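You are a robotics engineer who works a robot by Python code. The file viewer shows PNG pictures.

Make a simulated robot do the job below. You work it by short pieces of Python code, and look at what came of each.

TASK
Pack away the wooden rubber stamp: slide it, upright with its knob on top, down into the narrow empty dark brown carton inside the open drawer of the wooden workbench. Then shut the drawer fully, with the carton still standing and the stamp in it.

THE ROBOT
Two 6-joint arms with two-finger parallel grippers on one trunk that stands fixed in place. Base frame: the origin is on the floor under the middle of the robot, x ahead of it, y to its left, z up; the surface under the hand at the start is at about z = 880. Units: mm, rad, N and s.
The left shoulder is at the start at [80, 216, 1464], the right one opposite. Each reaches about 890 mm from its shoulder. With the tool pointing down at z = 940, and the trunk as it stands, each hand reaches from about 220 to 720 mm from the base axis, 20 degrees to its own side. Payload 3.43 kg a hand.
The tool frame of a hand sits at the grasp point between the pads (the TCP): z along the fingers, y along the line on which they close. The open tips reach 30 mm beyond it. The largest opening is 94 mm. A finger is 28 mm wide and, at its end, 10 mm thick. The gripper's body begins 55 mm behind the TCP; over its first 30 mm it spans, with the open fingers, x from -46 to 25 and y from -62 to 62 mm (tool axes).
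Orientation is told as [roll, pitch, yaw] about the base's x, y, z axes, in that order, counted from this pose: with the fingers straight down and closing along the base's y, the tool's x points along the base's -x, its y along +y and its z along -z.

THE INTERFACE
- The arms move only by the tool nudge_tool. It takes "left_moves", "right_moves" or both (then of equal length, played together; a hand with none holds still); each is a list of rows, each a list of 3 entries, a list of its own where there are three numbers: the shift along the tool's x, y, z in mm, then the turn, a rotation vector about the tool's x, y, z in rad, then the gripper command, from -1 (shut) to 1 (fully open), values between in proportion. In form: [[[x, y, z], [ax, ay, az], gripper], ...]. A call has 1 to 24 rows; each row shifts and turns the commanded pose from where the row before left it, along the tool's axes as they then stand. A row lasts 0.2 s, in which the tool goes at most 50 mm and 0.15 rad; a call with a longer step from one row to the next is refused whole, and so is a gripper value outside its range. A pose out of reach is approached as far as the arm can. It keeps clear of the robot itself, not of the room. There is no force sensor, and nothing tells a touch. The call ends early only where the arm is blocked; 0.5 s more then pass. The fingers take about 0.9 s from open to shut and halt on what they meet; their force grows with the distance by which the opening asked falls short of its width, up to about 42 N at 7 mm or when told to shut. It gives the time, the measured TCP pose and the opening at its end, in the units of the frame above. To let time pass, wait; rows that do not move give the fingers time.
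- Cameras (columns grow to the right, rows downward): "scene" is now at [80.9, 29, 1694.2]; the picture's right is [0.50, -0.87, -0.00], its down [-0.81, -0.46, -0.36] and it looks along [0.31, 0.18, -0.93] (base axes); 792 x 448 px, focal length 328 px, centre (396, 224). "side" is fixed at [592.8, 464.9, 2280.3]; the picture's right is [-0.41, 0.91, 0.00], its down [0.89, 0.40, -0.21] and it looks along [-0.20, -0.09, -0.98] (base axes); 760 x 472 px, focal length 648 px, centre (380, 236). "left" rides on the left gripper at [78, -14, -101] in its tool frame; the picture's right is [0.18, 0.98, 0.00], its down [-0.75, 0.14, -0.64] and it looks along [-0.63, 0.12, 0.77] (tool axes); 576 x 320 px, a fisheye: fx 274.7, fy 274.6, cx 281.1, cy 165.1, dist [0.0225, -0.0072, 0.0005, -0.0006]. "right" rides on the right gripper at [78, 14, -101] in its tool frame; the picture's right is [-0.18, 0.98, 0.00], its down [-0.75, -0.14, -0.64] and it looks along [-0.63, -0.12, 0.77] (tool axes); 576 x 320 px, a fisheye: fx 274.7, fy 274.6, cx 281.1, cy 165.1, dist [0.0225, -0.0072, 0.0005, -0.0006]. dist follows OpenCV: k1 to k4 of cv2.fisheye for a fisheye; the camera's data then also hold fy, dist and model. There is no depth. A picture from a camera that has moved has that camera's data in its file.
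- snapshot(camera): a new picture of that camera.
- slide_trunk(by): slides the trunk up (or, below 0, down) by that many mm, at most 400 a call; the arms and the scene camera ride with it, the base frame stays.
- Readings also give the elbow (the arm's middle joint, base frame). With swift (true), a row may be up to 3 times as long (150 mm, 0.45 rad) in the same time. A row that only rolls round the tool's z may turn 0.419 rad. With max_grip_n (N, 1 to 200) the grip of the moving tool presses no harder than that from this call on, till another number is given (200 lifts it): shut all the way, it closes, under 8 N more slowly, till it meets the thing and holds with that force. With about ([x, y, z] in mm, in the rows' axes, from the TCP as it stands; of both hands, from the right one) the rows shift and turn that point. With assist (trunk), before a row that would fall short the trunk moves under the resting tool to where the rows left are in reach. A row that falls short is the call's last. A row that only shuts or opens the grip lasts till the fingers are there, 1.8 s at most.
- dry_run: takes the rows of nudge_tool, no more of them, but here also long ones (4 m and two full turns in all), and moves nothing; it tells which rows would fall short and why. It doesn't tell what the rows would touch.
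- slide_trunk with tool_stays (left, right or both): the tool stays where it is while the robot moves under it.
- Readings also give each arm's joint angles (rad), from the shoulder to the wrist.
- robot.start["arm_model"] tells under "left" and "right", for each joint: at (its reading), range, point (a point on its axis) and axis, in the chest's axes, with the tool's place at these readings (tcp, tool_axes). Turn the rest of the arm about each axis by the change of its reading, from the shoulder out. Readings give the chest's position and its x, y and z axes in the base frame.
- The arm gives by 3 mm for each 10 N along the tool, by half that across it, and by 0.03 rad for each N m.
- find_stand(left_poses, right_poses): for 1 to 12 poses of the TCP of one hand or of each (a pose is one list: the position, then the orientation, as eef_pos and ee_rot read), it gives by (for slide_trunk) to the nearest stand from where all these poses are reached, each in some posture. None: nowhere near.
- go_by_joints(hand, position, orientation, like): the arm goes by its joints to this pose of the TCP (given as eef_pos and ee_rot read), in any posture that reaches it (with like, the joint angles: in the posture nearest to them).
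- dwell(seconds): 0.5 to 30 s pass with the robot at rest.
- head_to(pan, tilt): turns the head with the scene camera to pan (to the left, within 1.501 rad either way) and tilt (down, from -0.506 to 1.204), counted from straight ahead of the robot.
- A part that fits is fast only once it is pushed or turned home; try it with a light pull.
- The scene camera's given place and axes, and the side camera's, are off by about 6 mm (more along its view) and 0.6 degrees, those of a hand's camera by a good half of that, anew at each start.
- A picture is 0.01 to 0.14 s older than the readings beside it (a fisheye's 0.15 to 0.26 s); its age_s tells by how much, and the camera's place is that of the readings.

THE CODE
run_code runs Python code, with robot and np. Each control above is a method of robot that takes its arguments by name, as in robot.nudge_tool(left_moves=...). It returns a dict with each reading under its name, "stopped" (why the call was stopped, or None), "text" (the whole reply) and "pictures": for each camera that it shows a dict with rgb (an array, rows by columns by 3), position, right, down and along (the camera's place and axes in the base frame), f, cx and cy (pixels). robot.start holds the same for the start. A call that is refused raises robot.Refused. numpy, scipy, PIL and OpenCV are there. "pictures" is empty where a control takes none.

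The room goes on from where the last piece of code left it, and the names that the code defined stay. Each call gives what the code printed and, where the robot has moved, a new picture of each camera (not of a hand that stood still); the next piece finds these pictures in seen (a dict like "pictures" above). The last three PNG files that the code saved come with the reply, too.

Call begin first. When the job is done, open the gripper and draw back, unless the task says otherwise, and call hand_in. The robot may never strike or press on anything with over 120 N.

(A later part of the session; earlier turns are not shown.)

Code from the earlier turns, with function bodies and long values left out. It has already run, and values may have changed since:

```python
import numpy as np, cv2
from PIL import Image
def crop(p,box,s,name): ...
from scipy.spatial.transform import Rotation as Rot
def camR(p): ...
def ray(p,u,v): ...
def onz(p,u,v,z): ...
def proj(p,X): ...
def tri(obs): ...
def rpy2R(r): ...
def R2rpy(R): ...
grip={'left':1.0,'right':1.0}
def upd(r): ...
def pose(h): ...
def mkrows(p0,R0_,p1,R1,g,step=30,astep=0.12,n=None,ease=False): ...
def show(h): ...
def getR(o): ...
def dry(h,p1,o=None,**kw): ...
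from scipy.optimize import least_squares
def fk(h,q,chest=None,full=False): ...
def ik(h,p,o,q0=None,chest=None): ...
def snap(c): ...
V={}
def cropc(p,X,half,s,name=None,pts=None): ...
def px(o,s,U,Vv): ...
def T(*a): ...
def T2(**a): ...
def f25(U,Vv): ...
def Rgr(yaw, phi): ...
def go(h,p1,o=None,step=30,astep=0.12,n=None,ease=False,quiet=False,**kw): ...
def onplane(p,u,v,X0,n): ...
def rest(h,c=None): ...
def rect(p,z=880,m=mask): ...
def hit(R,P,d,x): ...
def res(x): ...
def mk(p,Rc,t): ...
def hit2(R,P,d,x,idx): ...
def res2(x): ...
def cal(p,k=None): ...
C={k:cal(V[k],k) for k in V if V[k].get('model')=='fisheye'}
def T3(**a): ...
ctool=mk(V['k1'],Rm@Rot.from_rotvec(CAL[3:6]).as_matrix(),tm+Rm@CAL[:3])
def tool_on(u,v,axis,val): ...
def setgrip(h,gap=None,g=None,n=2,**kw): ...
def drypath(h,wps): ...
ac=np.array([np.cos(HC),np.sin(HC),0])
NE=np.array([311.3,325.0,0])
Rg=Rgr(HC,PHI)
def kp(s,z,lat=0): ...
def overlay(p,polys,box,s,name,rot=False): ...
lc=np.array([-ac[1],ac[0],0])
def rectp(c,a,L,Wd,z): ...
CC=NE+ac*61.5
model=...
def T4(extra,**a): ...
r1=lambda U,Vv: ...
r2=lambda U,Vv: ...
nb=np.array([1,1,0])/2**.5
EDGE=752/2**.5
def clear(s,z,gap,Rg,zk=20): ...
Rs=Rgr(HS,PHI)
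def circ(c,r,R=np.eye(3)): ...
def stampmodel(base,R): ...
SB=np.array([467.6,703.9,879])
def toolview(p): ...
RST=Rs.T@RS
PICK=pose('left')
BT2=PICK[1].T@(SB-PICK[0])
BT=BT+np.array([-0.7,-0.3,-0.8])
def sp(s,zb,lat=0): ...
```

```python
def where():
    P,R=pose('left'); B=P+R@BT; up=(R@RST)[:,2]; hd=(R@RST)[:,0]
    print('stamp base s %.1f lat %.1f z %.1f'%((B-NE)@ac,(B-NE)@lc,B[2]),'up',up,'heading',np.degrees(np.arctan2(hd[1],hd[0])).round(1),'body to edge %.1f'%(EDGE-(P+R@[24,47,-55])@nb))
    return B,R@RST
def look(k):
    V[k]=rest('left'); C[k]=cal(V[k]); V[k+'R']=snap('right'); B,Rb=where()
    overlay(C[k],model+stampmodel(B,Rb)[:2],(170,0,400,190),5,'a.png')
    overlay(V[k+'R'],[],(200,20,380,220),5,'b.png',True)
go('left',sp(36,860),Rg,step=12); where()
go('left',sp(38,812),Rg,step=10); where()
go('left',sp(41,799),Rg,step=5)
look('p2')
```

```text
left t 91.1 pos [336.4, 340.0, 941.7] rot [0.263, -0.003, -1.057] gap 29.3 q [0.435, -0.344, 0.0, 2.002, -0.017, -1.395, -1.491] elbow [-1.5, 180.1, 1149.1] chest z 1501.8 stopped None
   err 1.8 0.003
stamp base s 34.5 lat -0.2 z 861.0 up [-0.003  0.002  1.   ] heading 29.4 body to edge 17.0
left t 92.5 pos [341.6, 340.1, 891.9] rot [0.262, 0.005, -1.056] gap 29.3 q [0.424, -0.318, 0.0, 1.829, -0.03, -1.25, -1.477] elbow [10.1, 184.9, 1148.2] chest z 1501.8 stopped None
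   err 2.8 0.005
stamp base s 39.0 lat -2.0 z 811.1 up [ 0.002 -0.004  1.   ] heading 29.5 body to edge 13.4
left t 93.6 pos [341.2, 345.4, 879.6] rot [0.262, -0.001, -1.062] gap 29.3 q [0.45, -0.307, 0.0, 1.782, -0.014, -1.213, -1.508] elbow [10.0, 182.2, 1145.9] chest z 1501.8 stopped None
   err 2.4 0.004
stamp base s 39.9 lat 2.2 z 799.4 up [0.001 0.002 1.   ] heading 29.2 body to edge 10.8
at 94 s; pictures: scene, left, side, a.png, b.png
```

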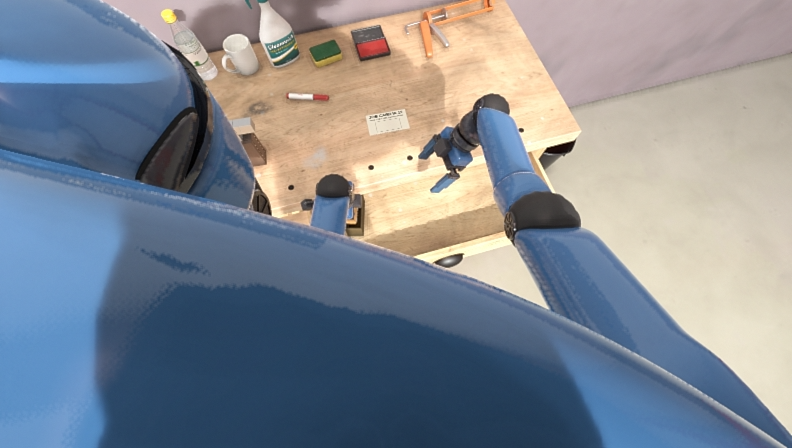

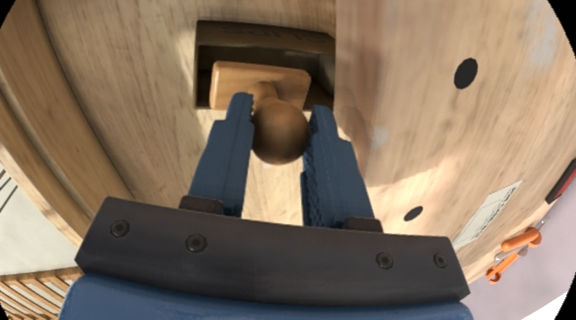

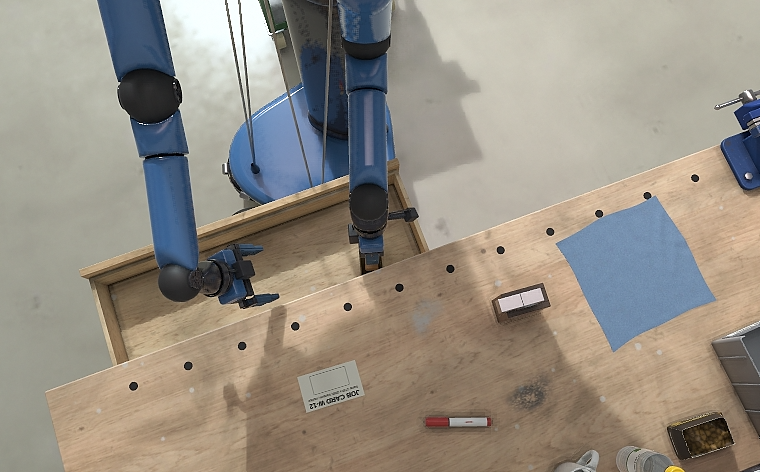

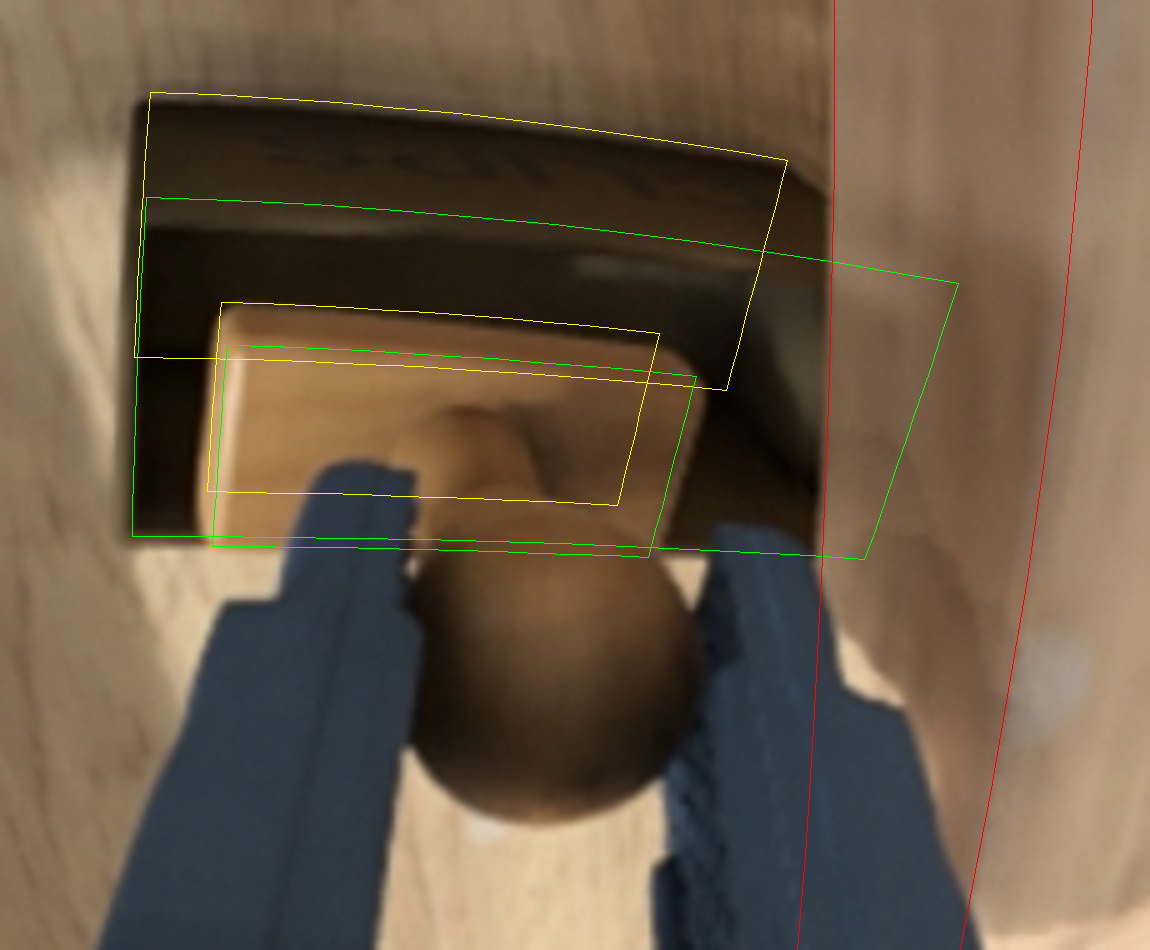

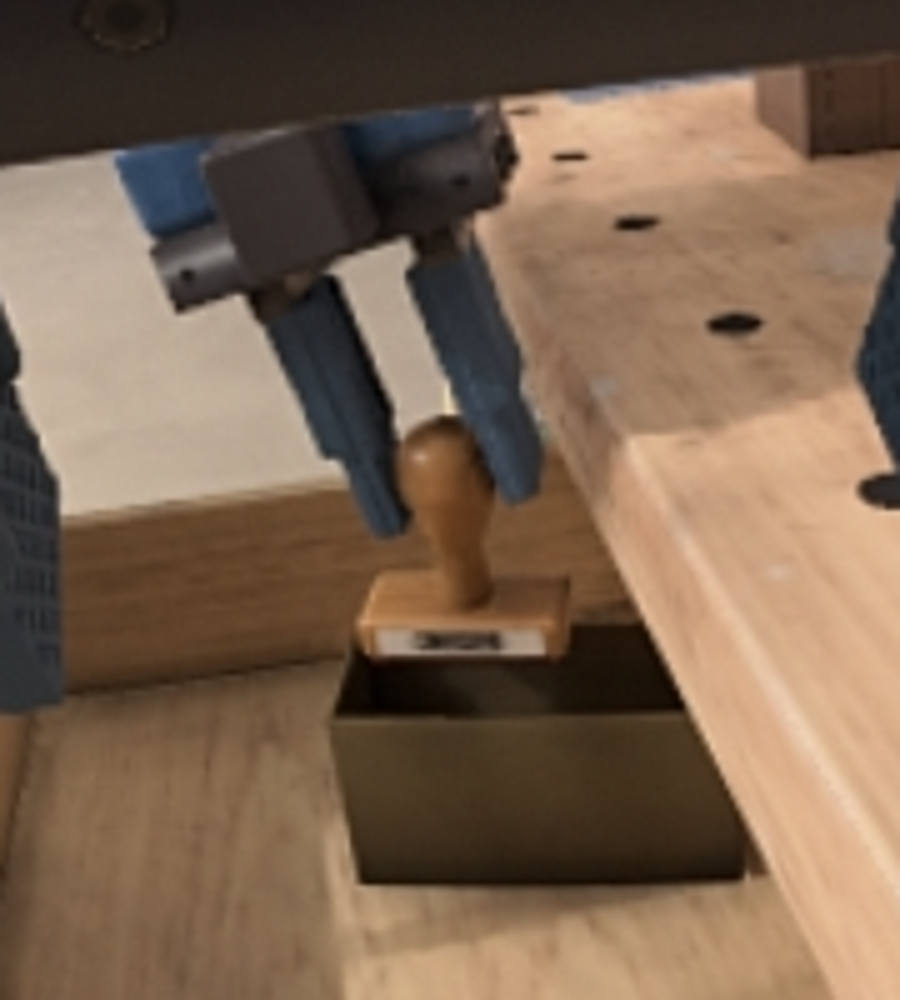

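```python
def rel(h,d,step=5,n=None,ease=False):
    P,R=pose(h); d=np.array(d,float)
    rows=mkrows(P,R,P+d,R,grip[h],step=step,n=n,ease=ease)
    for i in range(0,len(rows),24):
        r=upd(robot.nudge_tool(**{h+'_moves':rows[i:i+24]}))
        if r['stopped']: show(h); raise RuntimeError(r['text'])
    show(h)
rel('left',-2.8*lc+0.5*ac); where()
rel('left',[0,0,-45],step=4)
look('p3')
```

```text
left t 94.8 pos [343.2, 342.3, 879.9] rot [0.26, -0.001, -1.062] gap 29.3 q [0.433, -0.305, 0.0, 1.782, -0.019, -1.216, -1.491] elbow [12.6, 182.7, 1146.2] chest z 1501.8 stopped None
stamp base s 41.3 lat -1.4 z 799.1 up [0.001 0.002 1.   ] heading 29.2 body to edge 10.4
left t 97.4 pos [343.3, 339.9, 836.4] rot [0.26, -0.001, -1.062] gap 29.3 q [0.431, -0.272, 0.0, 1.609, -0.021, -1.077, -1.485] elbow [21.1, 193.3, 1142.8] chest z 1501.8 stopped None
stamp base s 40.5 lat -3.5 z 756.0 up [0.001 0.002 1.   ] heading 29.2 body to edge 11.7
at 98 s; pictures: scene, left, side, a.png, b.png
```

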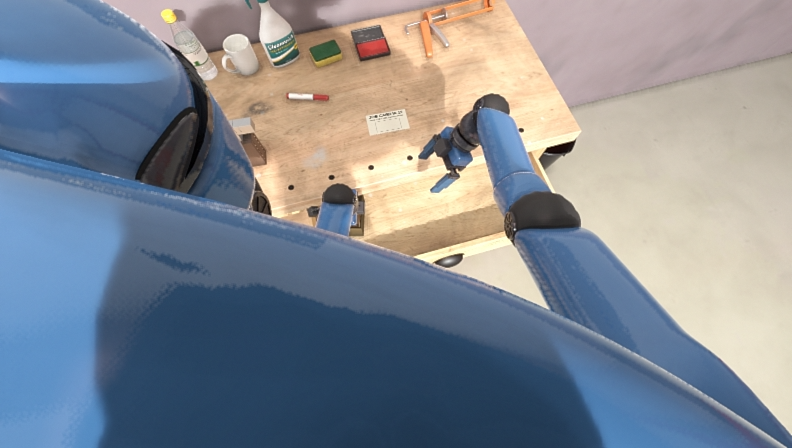

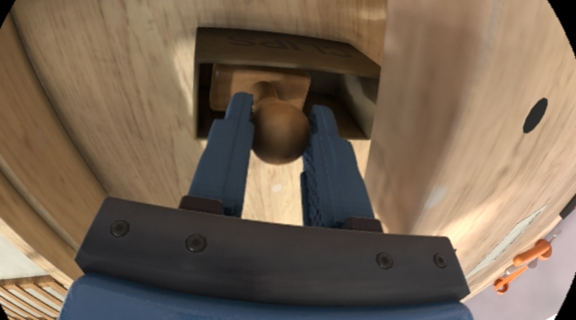

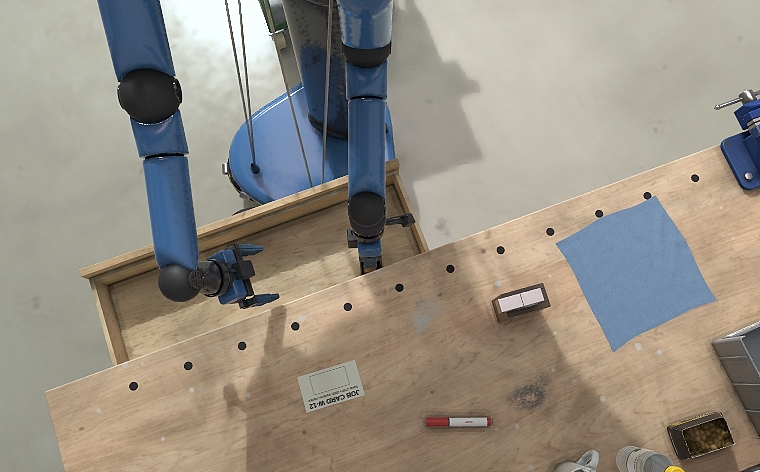

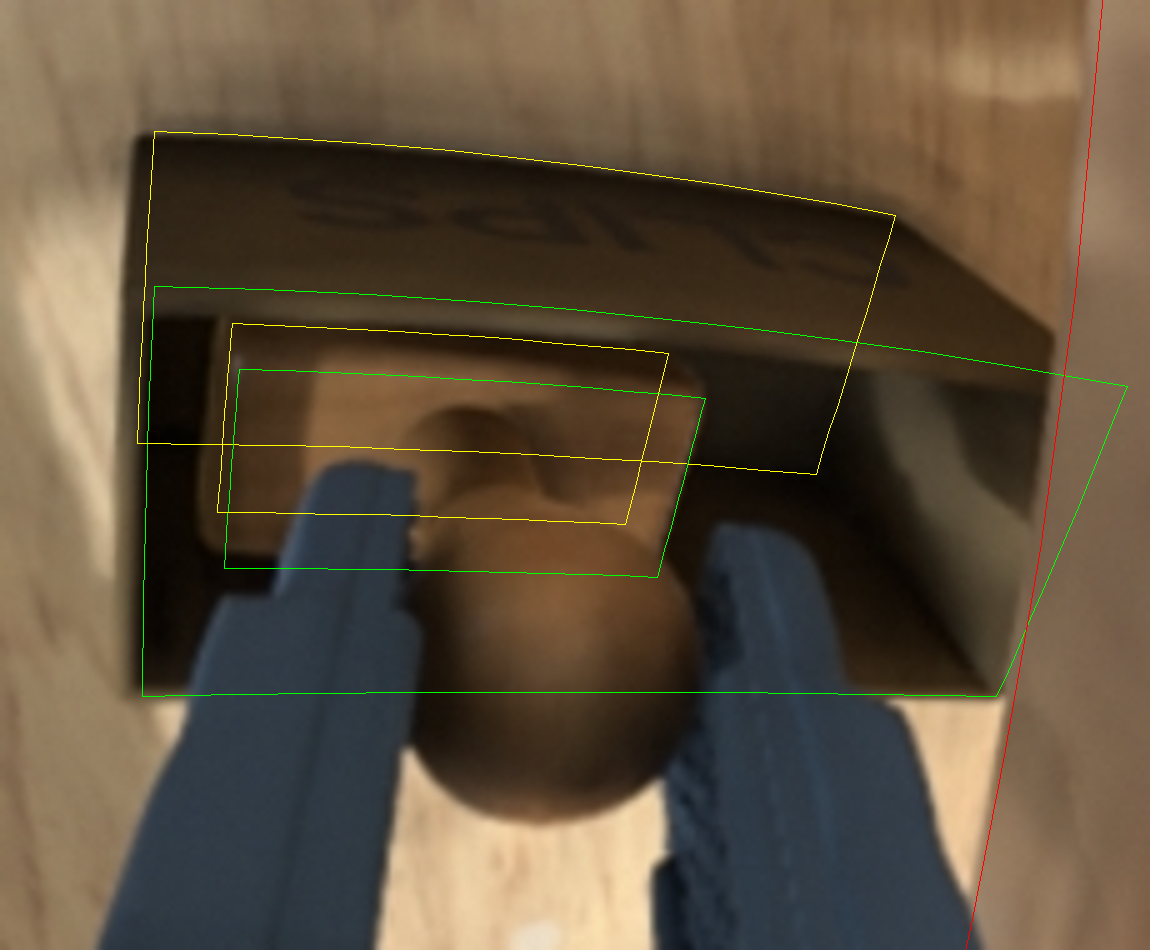

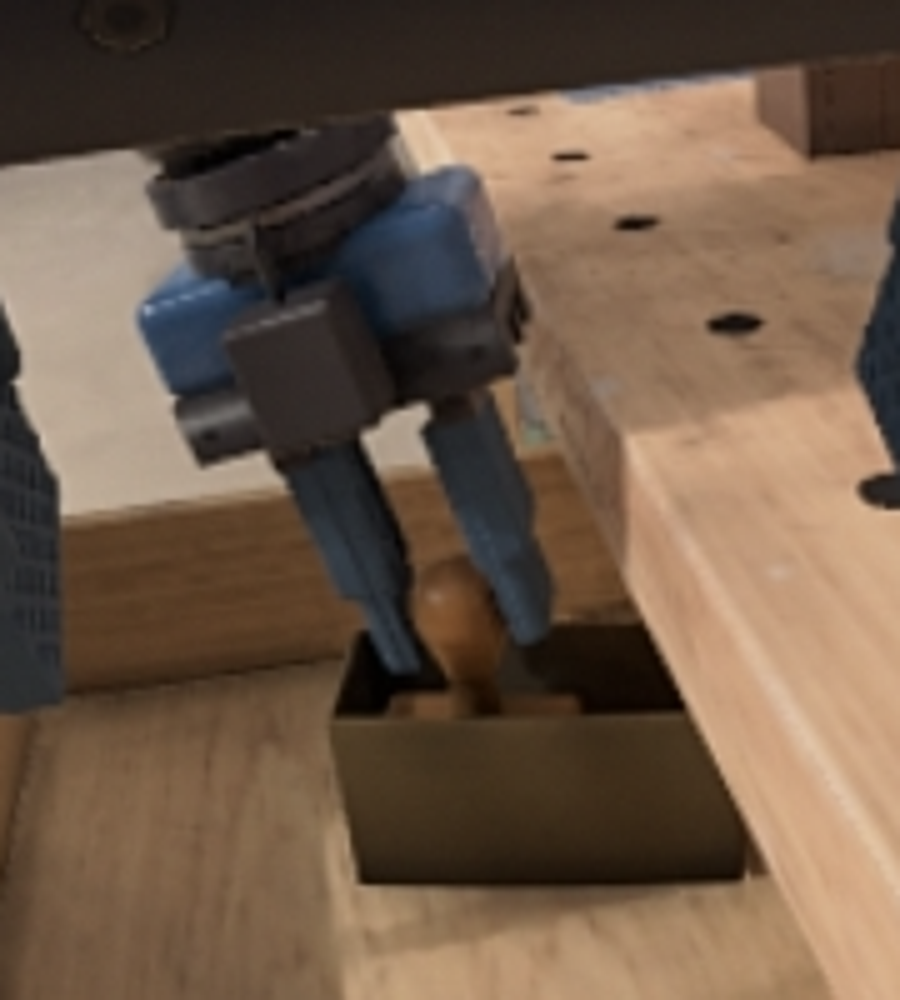

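```python
cr=rectp(CC,ac,123,52,786.8); cb=rectp(CC,ac,123,52,716.5)  # order: near right, far right, far left, near left
def fit(k,obs):
    P,R=V[k]['tcp']; Rc=camR(C[k])@camR(ctool).T
    def f(x):
        Rn=Rot.from_rotvec(x[3:]).as_matrix()@Rc
        c=mk(ctool,Rn@camR(ctool),x[:3]+Rn@ctool['position'])
        return np.r_[(proj(c,[o[0] for o in obs])-np.array([o[1] for o in obs])).ravel()/0.6,x[3:]/0.003,(x[:3]-P)/3]
    s=least_squares(f,np.r_[P,0,0,0],x_scale=[1,1,1,.003,.003,.003]); Rn=Rot.from_rotvec(s.x[3:]).as_matrix()@Rc
    B=s.x[:3]+Rn@BT
    print('fit TCP',s.x[:3],'read',P,'stamp s %.1f lat %.1f z %.1f'%((B-NE)@ac,(B-NE)@lc,B[2]),'res',(s.fun[:2*len(obs)]*.6).round(1))
q5=lambda U,Vv:(170+U/5,Vv/5)
fit('p3',[(cb[3],q5(135,136)),(cb[2],q5(895,212)),(cr[0],q5(126,698)),(cr[1],q5(1002,701))])
rel('left',[0,0,-26]+1.0*lc,step=3)
look('p4')
```

```text
fit TCP [343.253 341.263 833.059] read [343.5 340.1 836.8] stamp s 41.1 lat -2.1 z 752.3 res [ 1.  -1.3 -0.3 -0.1 -0.   1.1 -0.9 -0.1]
left t 100.1 pos [342.7, 342.3, 809.3] rot [0.26, -0.002, -1.061] gap 29.3 q [0.44, -0.244, 0.0, 1.501, -0.019, -0.997, -1.492] elbow [33.3, 192.7, 1142.5] chest z 1501.8 stopped None
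stamp base s 40.6 lat -1.4 z 728.6 up [0.001 0.003 1.   ] heading 29.0 body to edge 10.8
at 101 s; pictures: scene, left, side, a.png, b.png
```

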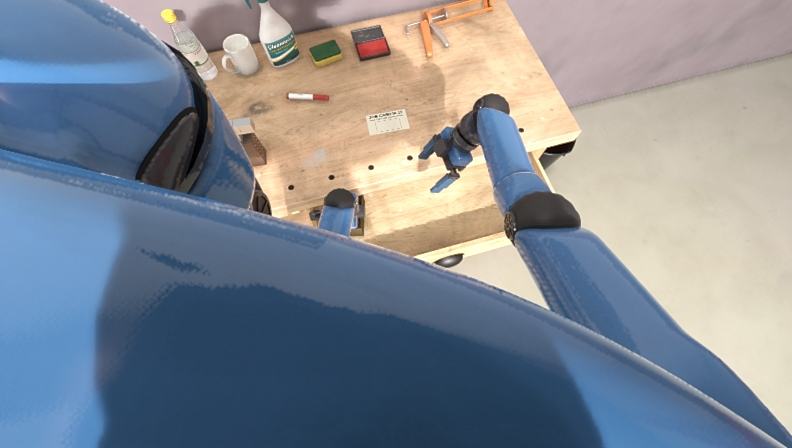

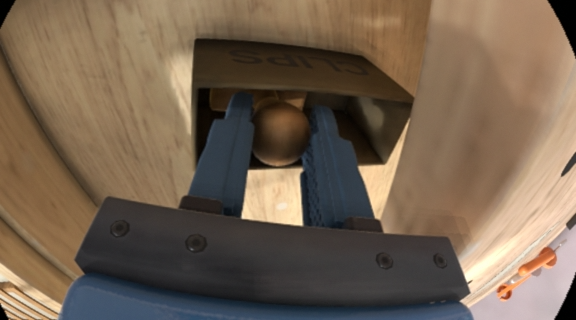

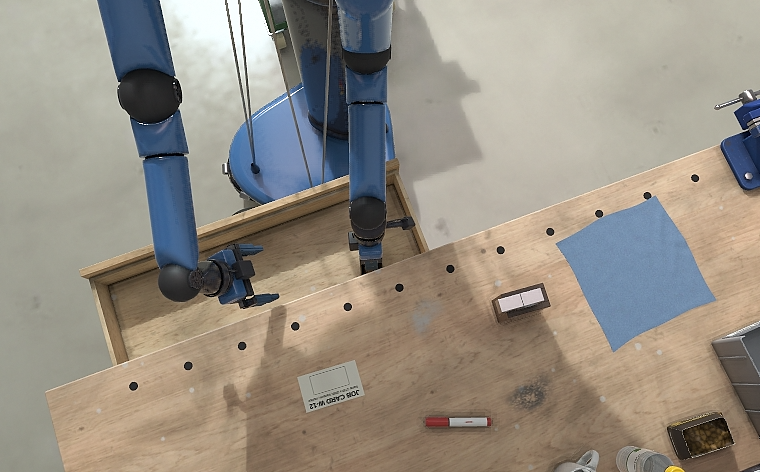

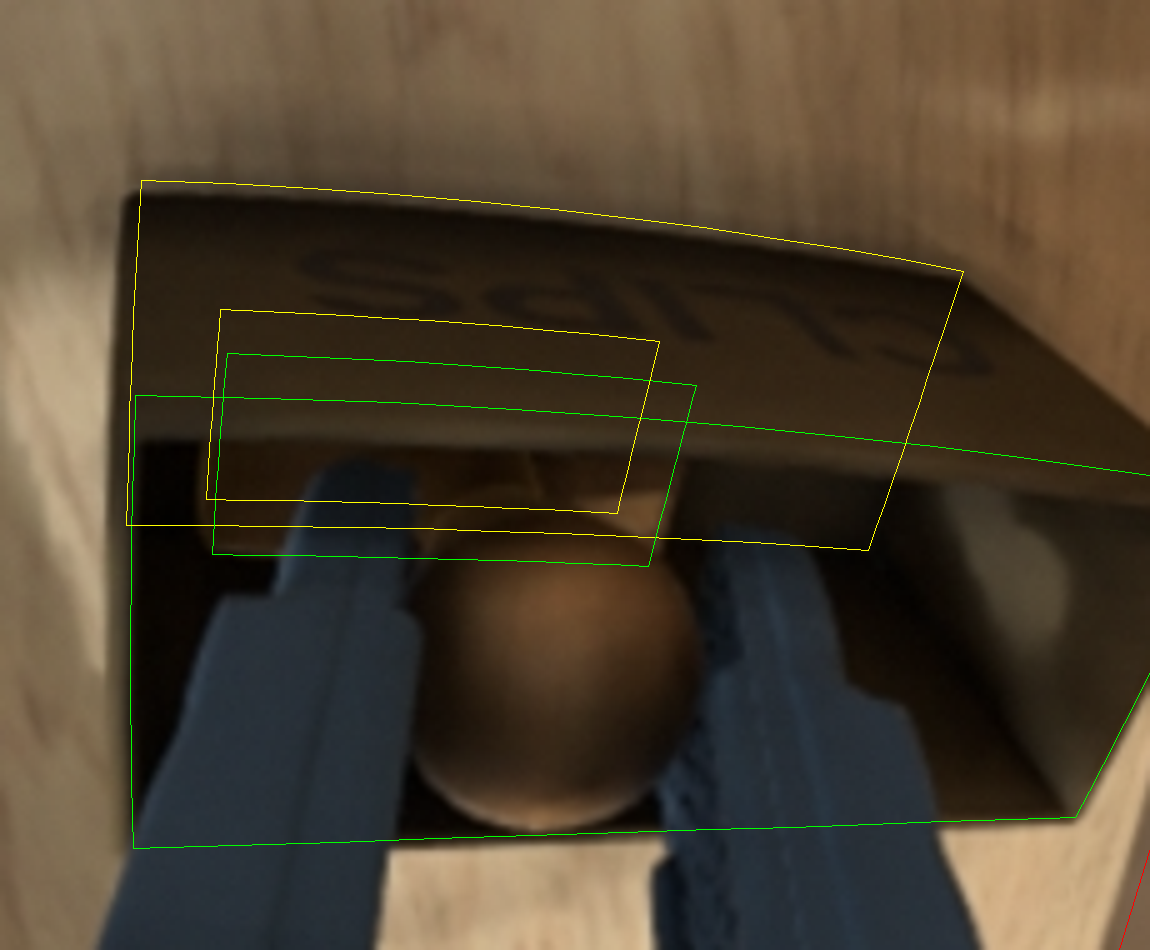

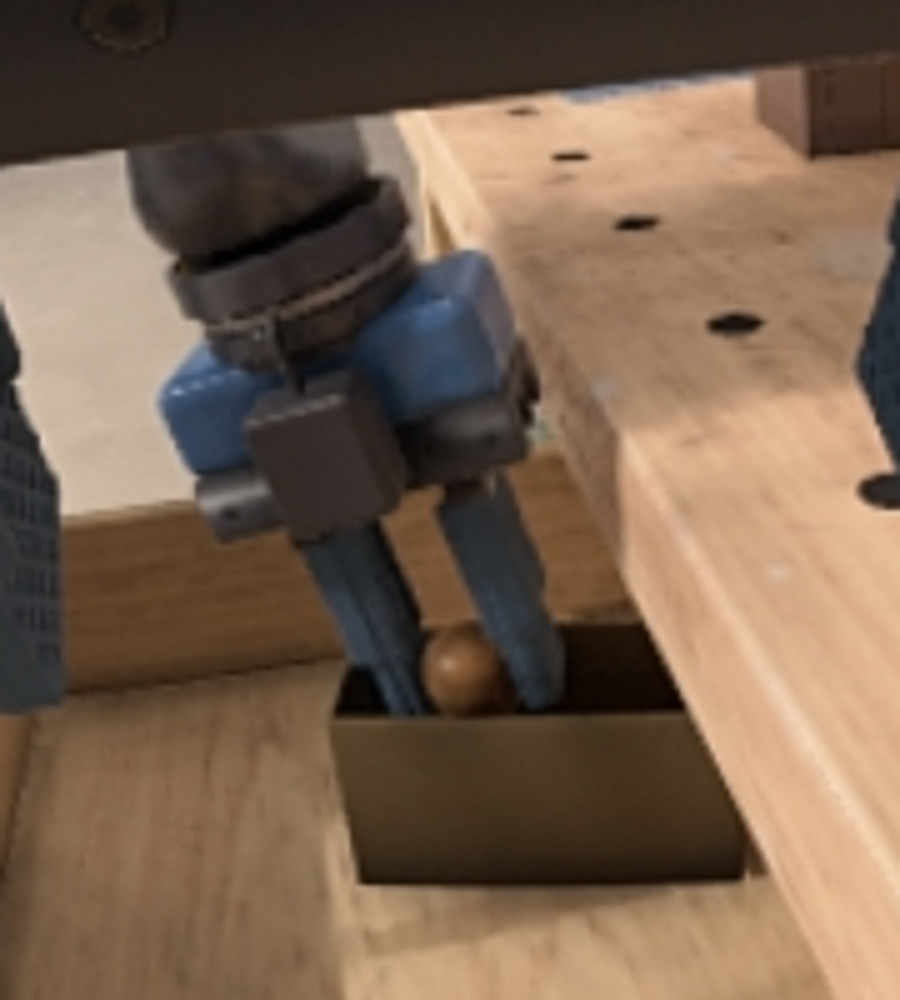

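```python
fit('p4',[(cb[3],q5(124,194)),(cb[2],q5(962,270)),(cr[1],q5(1080,820)),(cr[2],(414,101))])
def knob_shift(a,b):
    ga=cv2.cvtColor(V[a]['rgb'],cv2.COLOR_RGB2GRAY).astype(np.float32); gb=cv2.cvtColor(V[b]['rgb'],cv2.COLOR_RGB2GRAY).astype(np.float32)
    return ga,gb
rel('left',[0,0,-6],step=1.5); V['p5']=rest('left'); where(); print(V['p5']['position'])
rel('left',[0,0,-2],step=1); V['p6']=rest('left'); where(); print(V['p6']['position'])
rel('left',[0,0,-2],step=1); look('p7'); print(V['p7']['position'])
ims=[np.array(Image.fromarray(V[k]['rgb']).crop((180,25,330,185)).resize((600,640),Image.BICUBIC)) for k in ('p4','p5','p6','p7')]
g=np.vstack([np.hstack(ims[:2]),np.hstack(ims[2:])]); Image.fromarray((255*(g/255.)**0.6).astype(np.uint8)).save('c.png')
```

```text
fit TCP [342.649 344.376 807.89 ] read [342.6 342.1 809.4] stamp s 42.1 lat 0.5 z 727.1 res [ 0.9 -0.4 -1.2  1.1 -2.2  1.2  2.1 -1.5]
left t 101.6 pos [342.5, 343.5, 802.8] rot [0.259, -0.002, -1.065] gap 29.3 q [0.438, -0.237, 0.0, 1.475, -0.019, -0.979, -1.492] elbow [35.6, 195.5, 1139.1] chest z 1501.8 stopped None
stamp base s 40.8 lat -0.2 z 722.0 up [-0.     0.002  1.   ] heading 29.0 body to edge 10.6
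[270.2 392.2 898.5]
left t 102.8 pos [341.7, 341.8, 804.7] rot [0.261, 0.0, -1.065] gap 29.3 q [0.438, -0.237, 0.0, 1.471, -0.021, -0.976, -1.491] elbow [35.4, 195.7, 1141.5] chest z 1502.4 stopped None
stamp base s 40.0 lat -1.0 z 723.9 up [0.001 0.    1.   ] heading 29.0 body to edge 11.7
[270.3 392.1 898.4]
left t 104.0 pos [342.0, 341.8, 804.6] rot [0.261, 0.0, -1.065] gap 29.3 q [0.436, -0.236, 0.0, 1.47, -0.021, -0.976, -1.491] elbow [36.0, 193.1, 1140.3] chest z 1502.4 stopped None
stamp base s 40.2 lat -1.2 z 723.8 up [0.001 0.    1.   ] heading 29.0 body to edge 11.5
[270.5 392.  898.3]
at 105 s; pictures: scene, left, side, a.png, b.png, c.png
```

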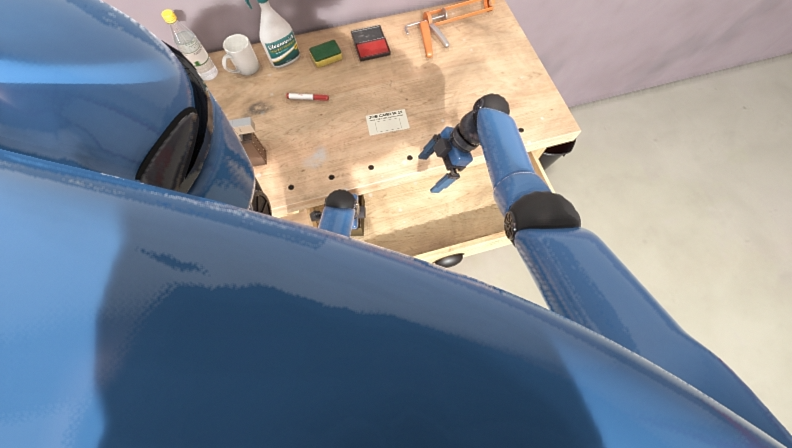

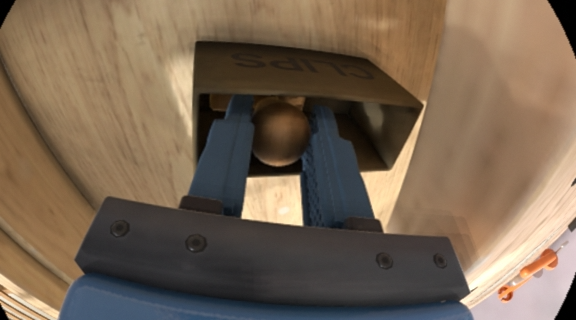

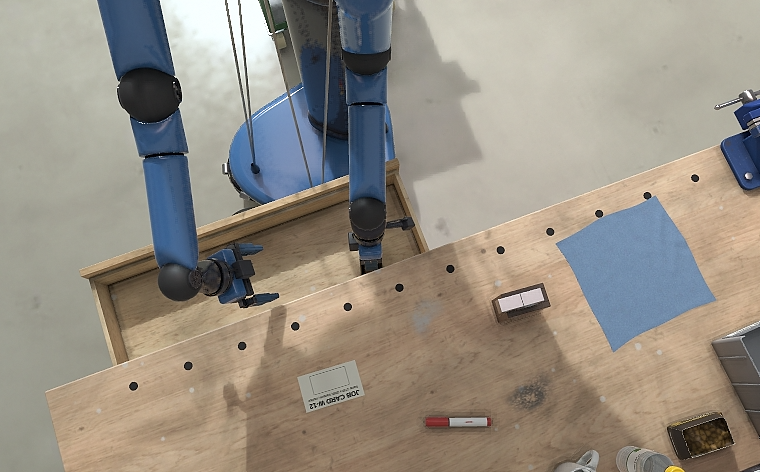

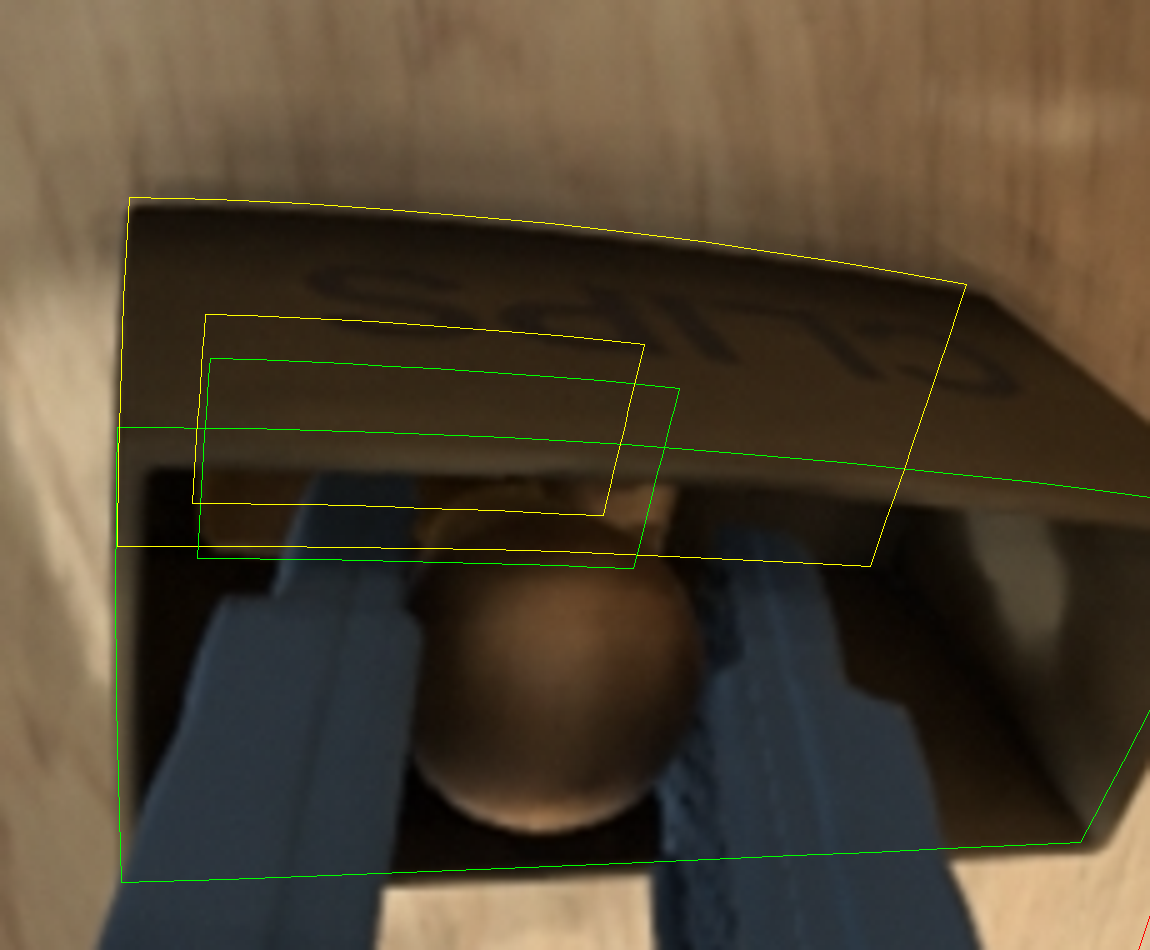

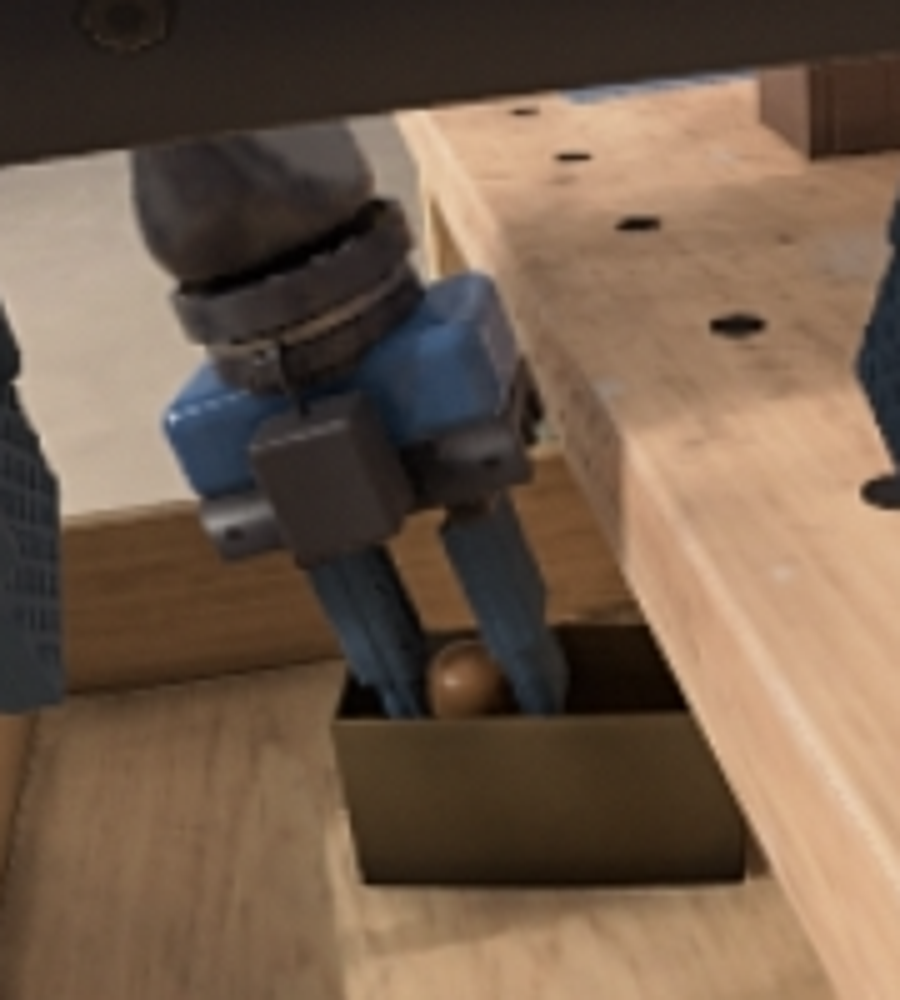

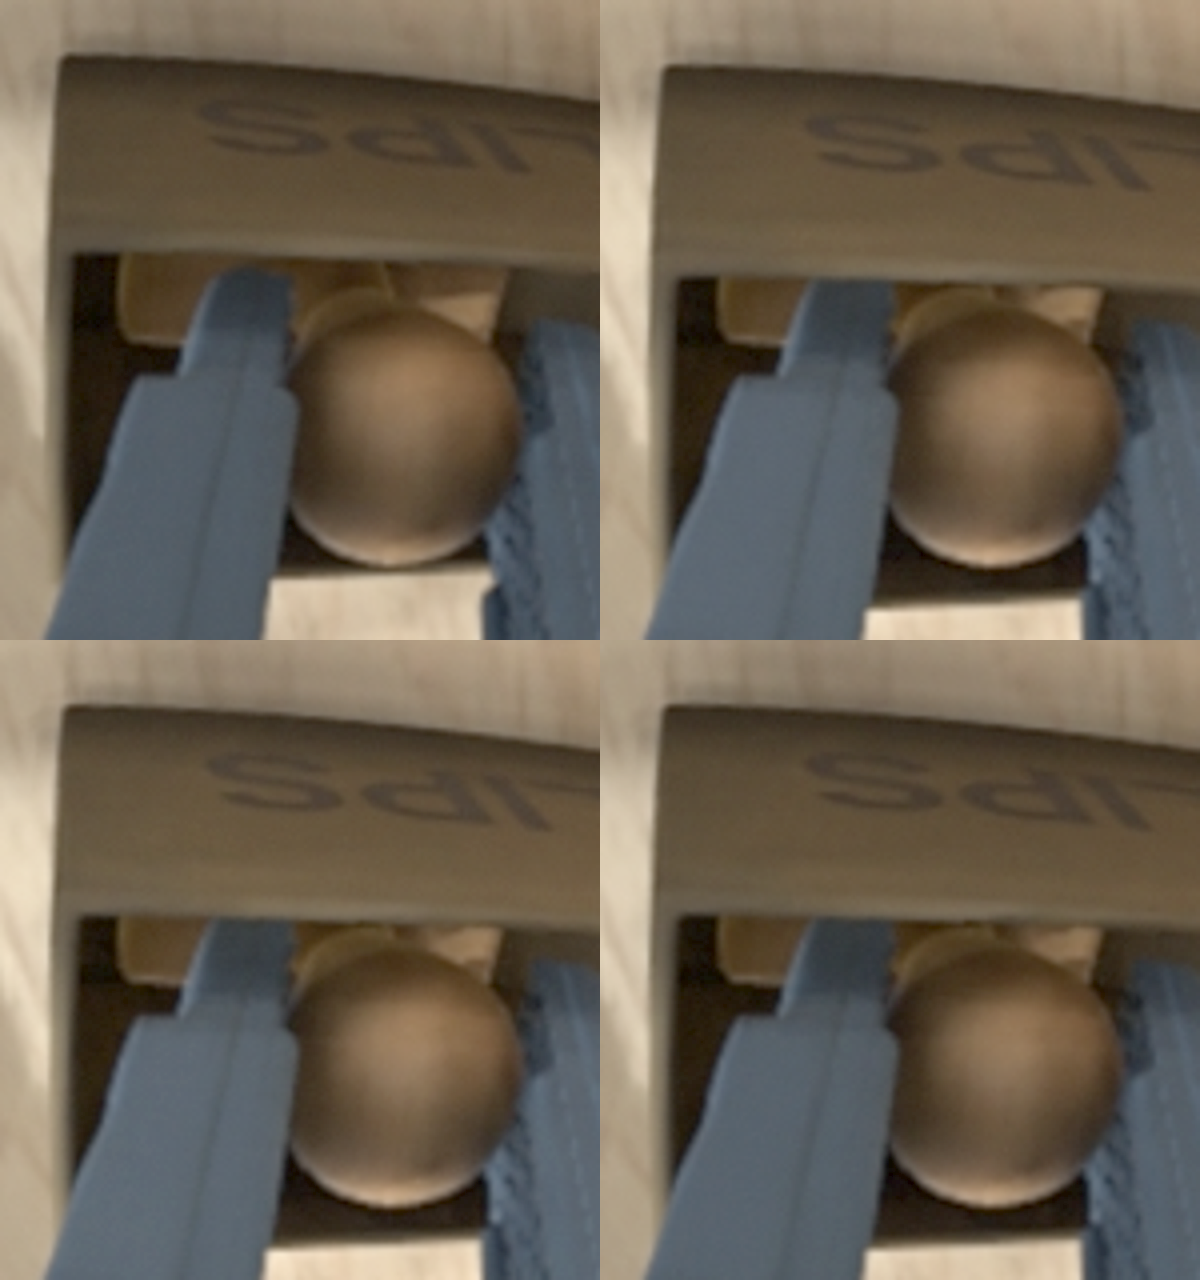

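```python
rel('left',[0,0,3],step=1); V['p8']=rest('left'); print(V['p8']['position'])
setgrip('left',37,n=3); look('p9'); print(V['p9']['position'])
ims=[np.array(Image.fromarray(V[k]['rgb']).crop((180,25,330,185)).resize((600,640),Image.BICUBIC)) for k in ('p8','p9')]
g=np.hstack(ims); Image.fromarray((255*(g/255.)**0.6).astype(np.uint8)).save('a.png')
```

```text
left t 105.3 pos [342.2, 341.9, 804.7] rot [0.261, 0.0, -1.065] gap 29.3 q [0.436, -0.236, 0.0, 1.473, -0.021, -0.976, -1.489] elbow [36.0, 193.1, 1140.3] chest z 1502.2 stopped None
[270.4 390.  897.1]
left t 107.1 pos [342.4, 342.0, 801.6] rot [0.261, 0.0, -1.065] gap 37.3 q [0.436, -0.234, 0.0, 1.464, -0.021, -0.969, -1.489] elbow [36.0, 193.1, 1140.3] chest z 1501.5 stopped None
stamp base s 40.6 lat -1.2 z 720.7 up [0.001 0.    1.   ] heading 29.0 body to edge 11.2
[269.9 391.1 893.5]
at 108 s; pictures: scene, left, side, b.png, a.png
```

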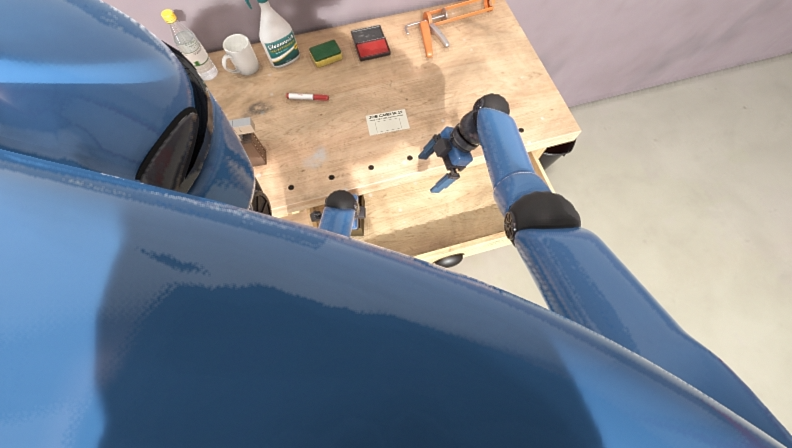

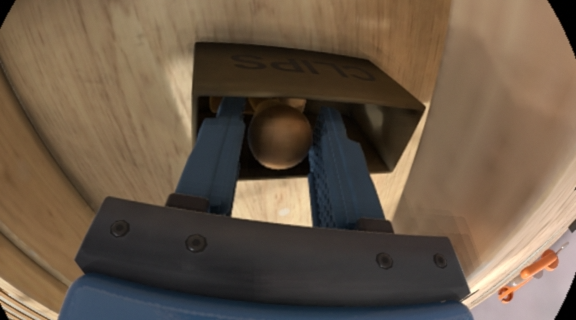

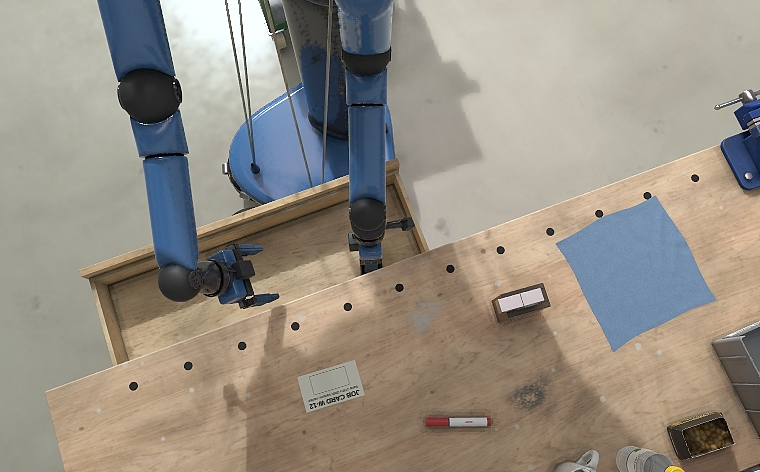

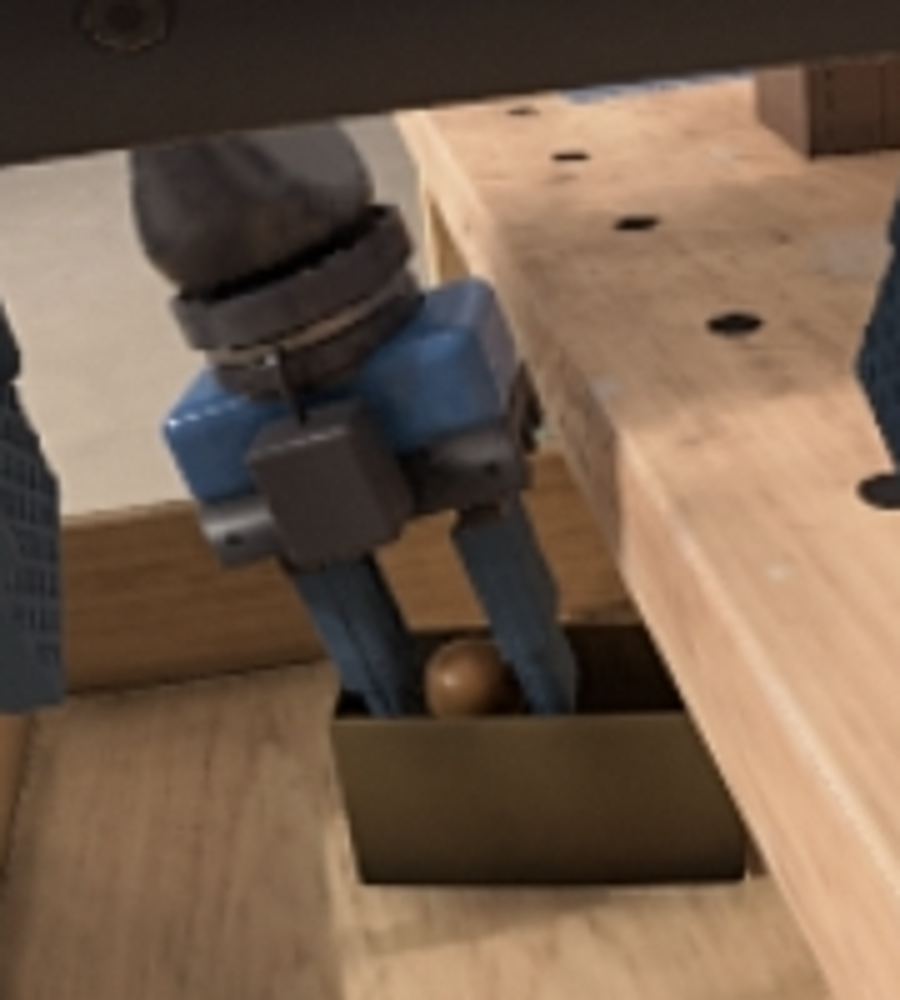

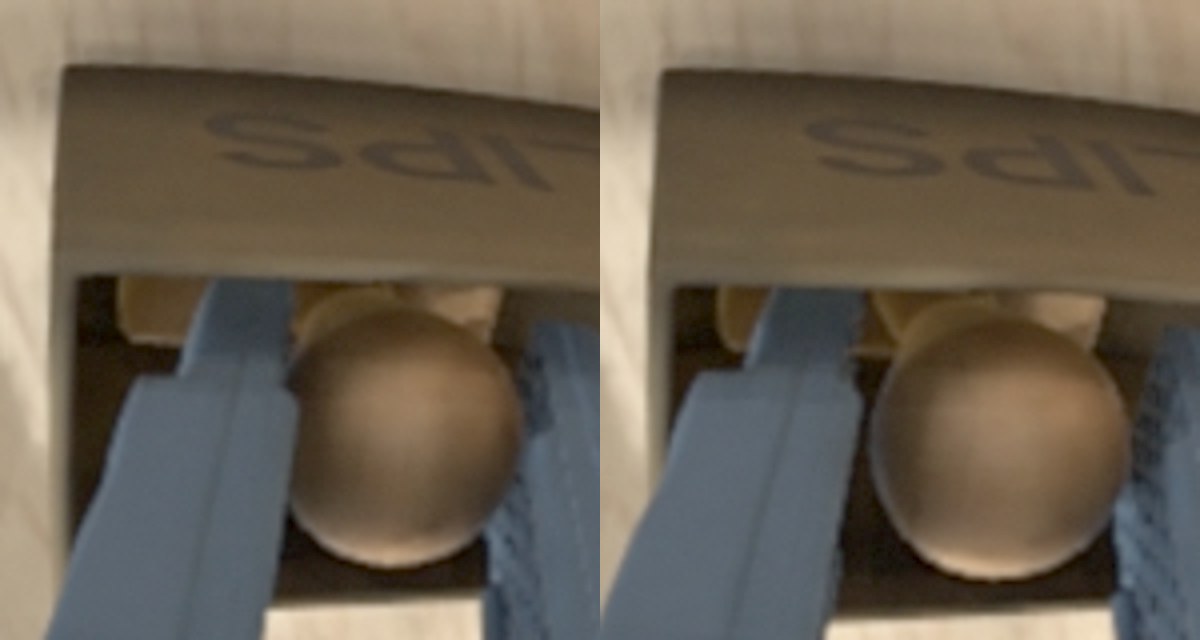

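```python
upd(robot.nudge_tool(left_moves=[[[0,0,-3],[0,0,0],grip['left']]]*11)); show('left')
rel('left',[0,0,50],step=8)
setgrip('left',70)
V['q1']=rest('left'); V['q1R']=snap('right')
g=np.array(Image.fromarray(V['q1']['rgb']).crop((170,0,400,150)).resize((1150,750),Image.BICUBIC)); Image.fromarray((255*(g/255.)**0.7).astype(np.uint8)).save('a.png')
overlay(V['q1R'],[],(200,20,380,220),5,'b.png',True)
```

```text
left t 110.3 pos [335.5, 337.7, 834.4] rot [0.261, 0.0, -1.065] gap 37.3 q [0.431, -0.293, 0.0, 1.623, -0.023, -1.07, -1.487] elbow [15.0, 189.5, 1145.9] chest z 1501.5 stopped None
left t 112.1 pos [334.8, 337.8, 885.5] rot [0.261, 0.0, -1.065] gap 37.3 q [0.433, -0.332, 0.0, 1.817, -0.019, -1.223, -1.492] elbow [2.7, 181.4, 1152.5] chest z 1501.5 stopped None
left t 113.0 pos [335.1, 338.0, 885.1] rot [0.261, 0.0, -1.065] gap 70.2 q [0.433, -0.332, 0.0, 1.813, -0.019, -1.223, -1.492] elbow [8.3, 179.5, 1146.0] chest z 1501.5 stopped None
at 114 s; pictures: scene, left, side, a.png, b.png
```

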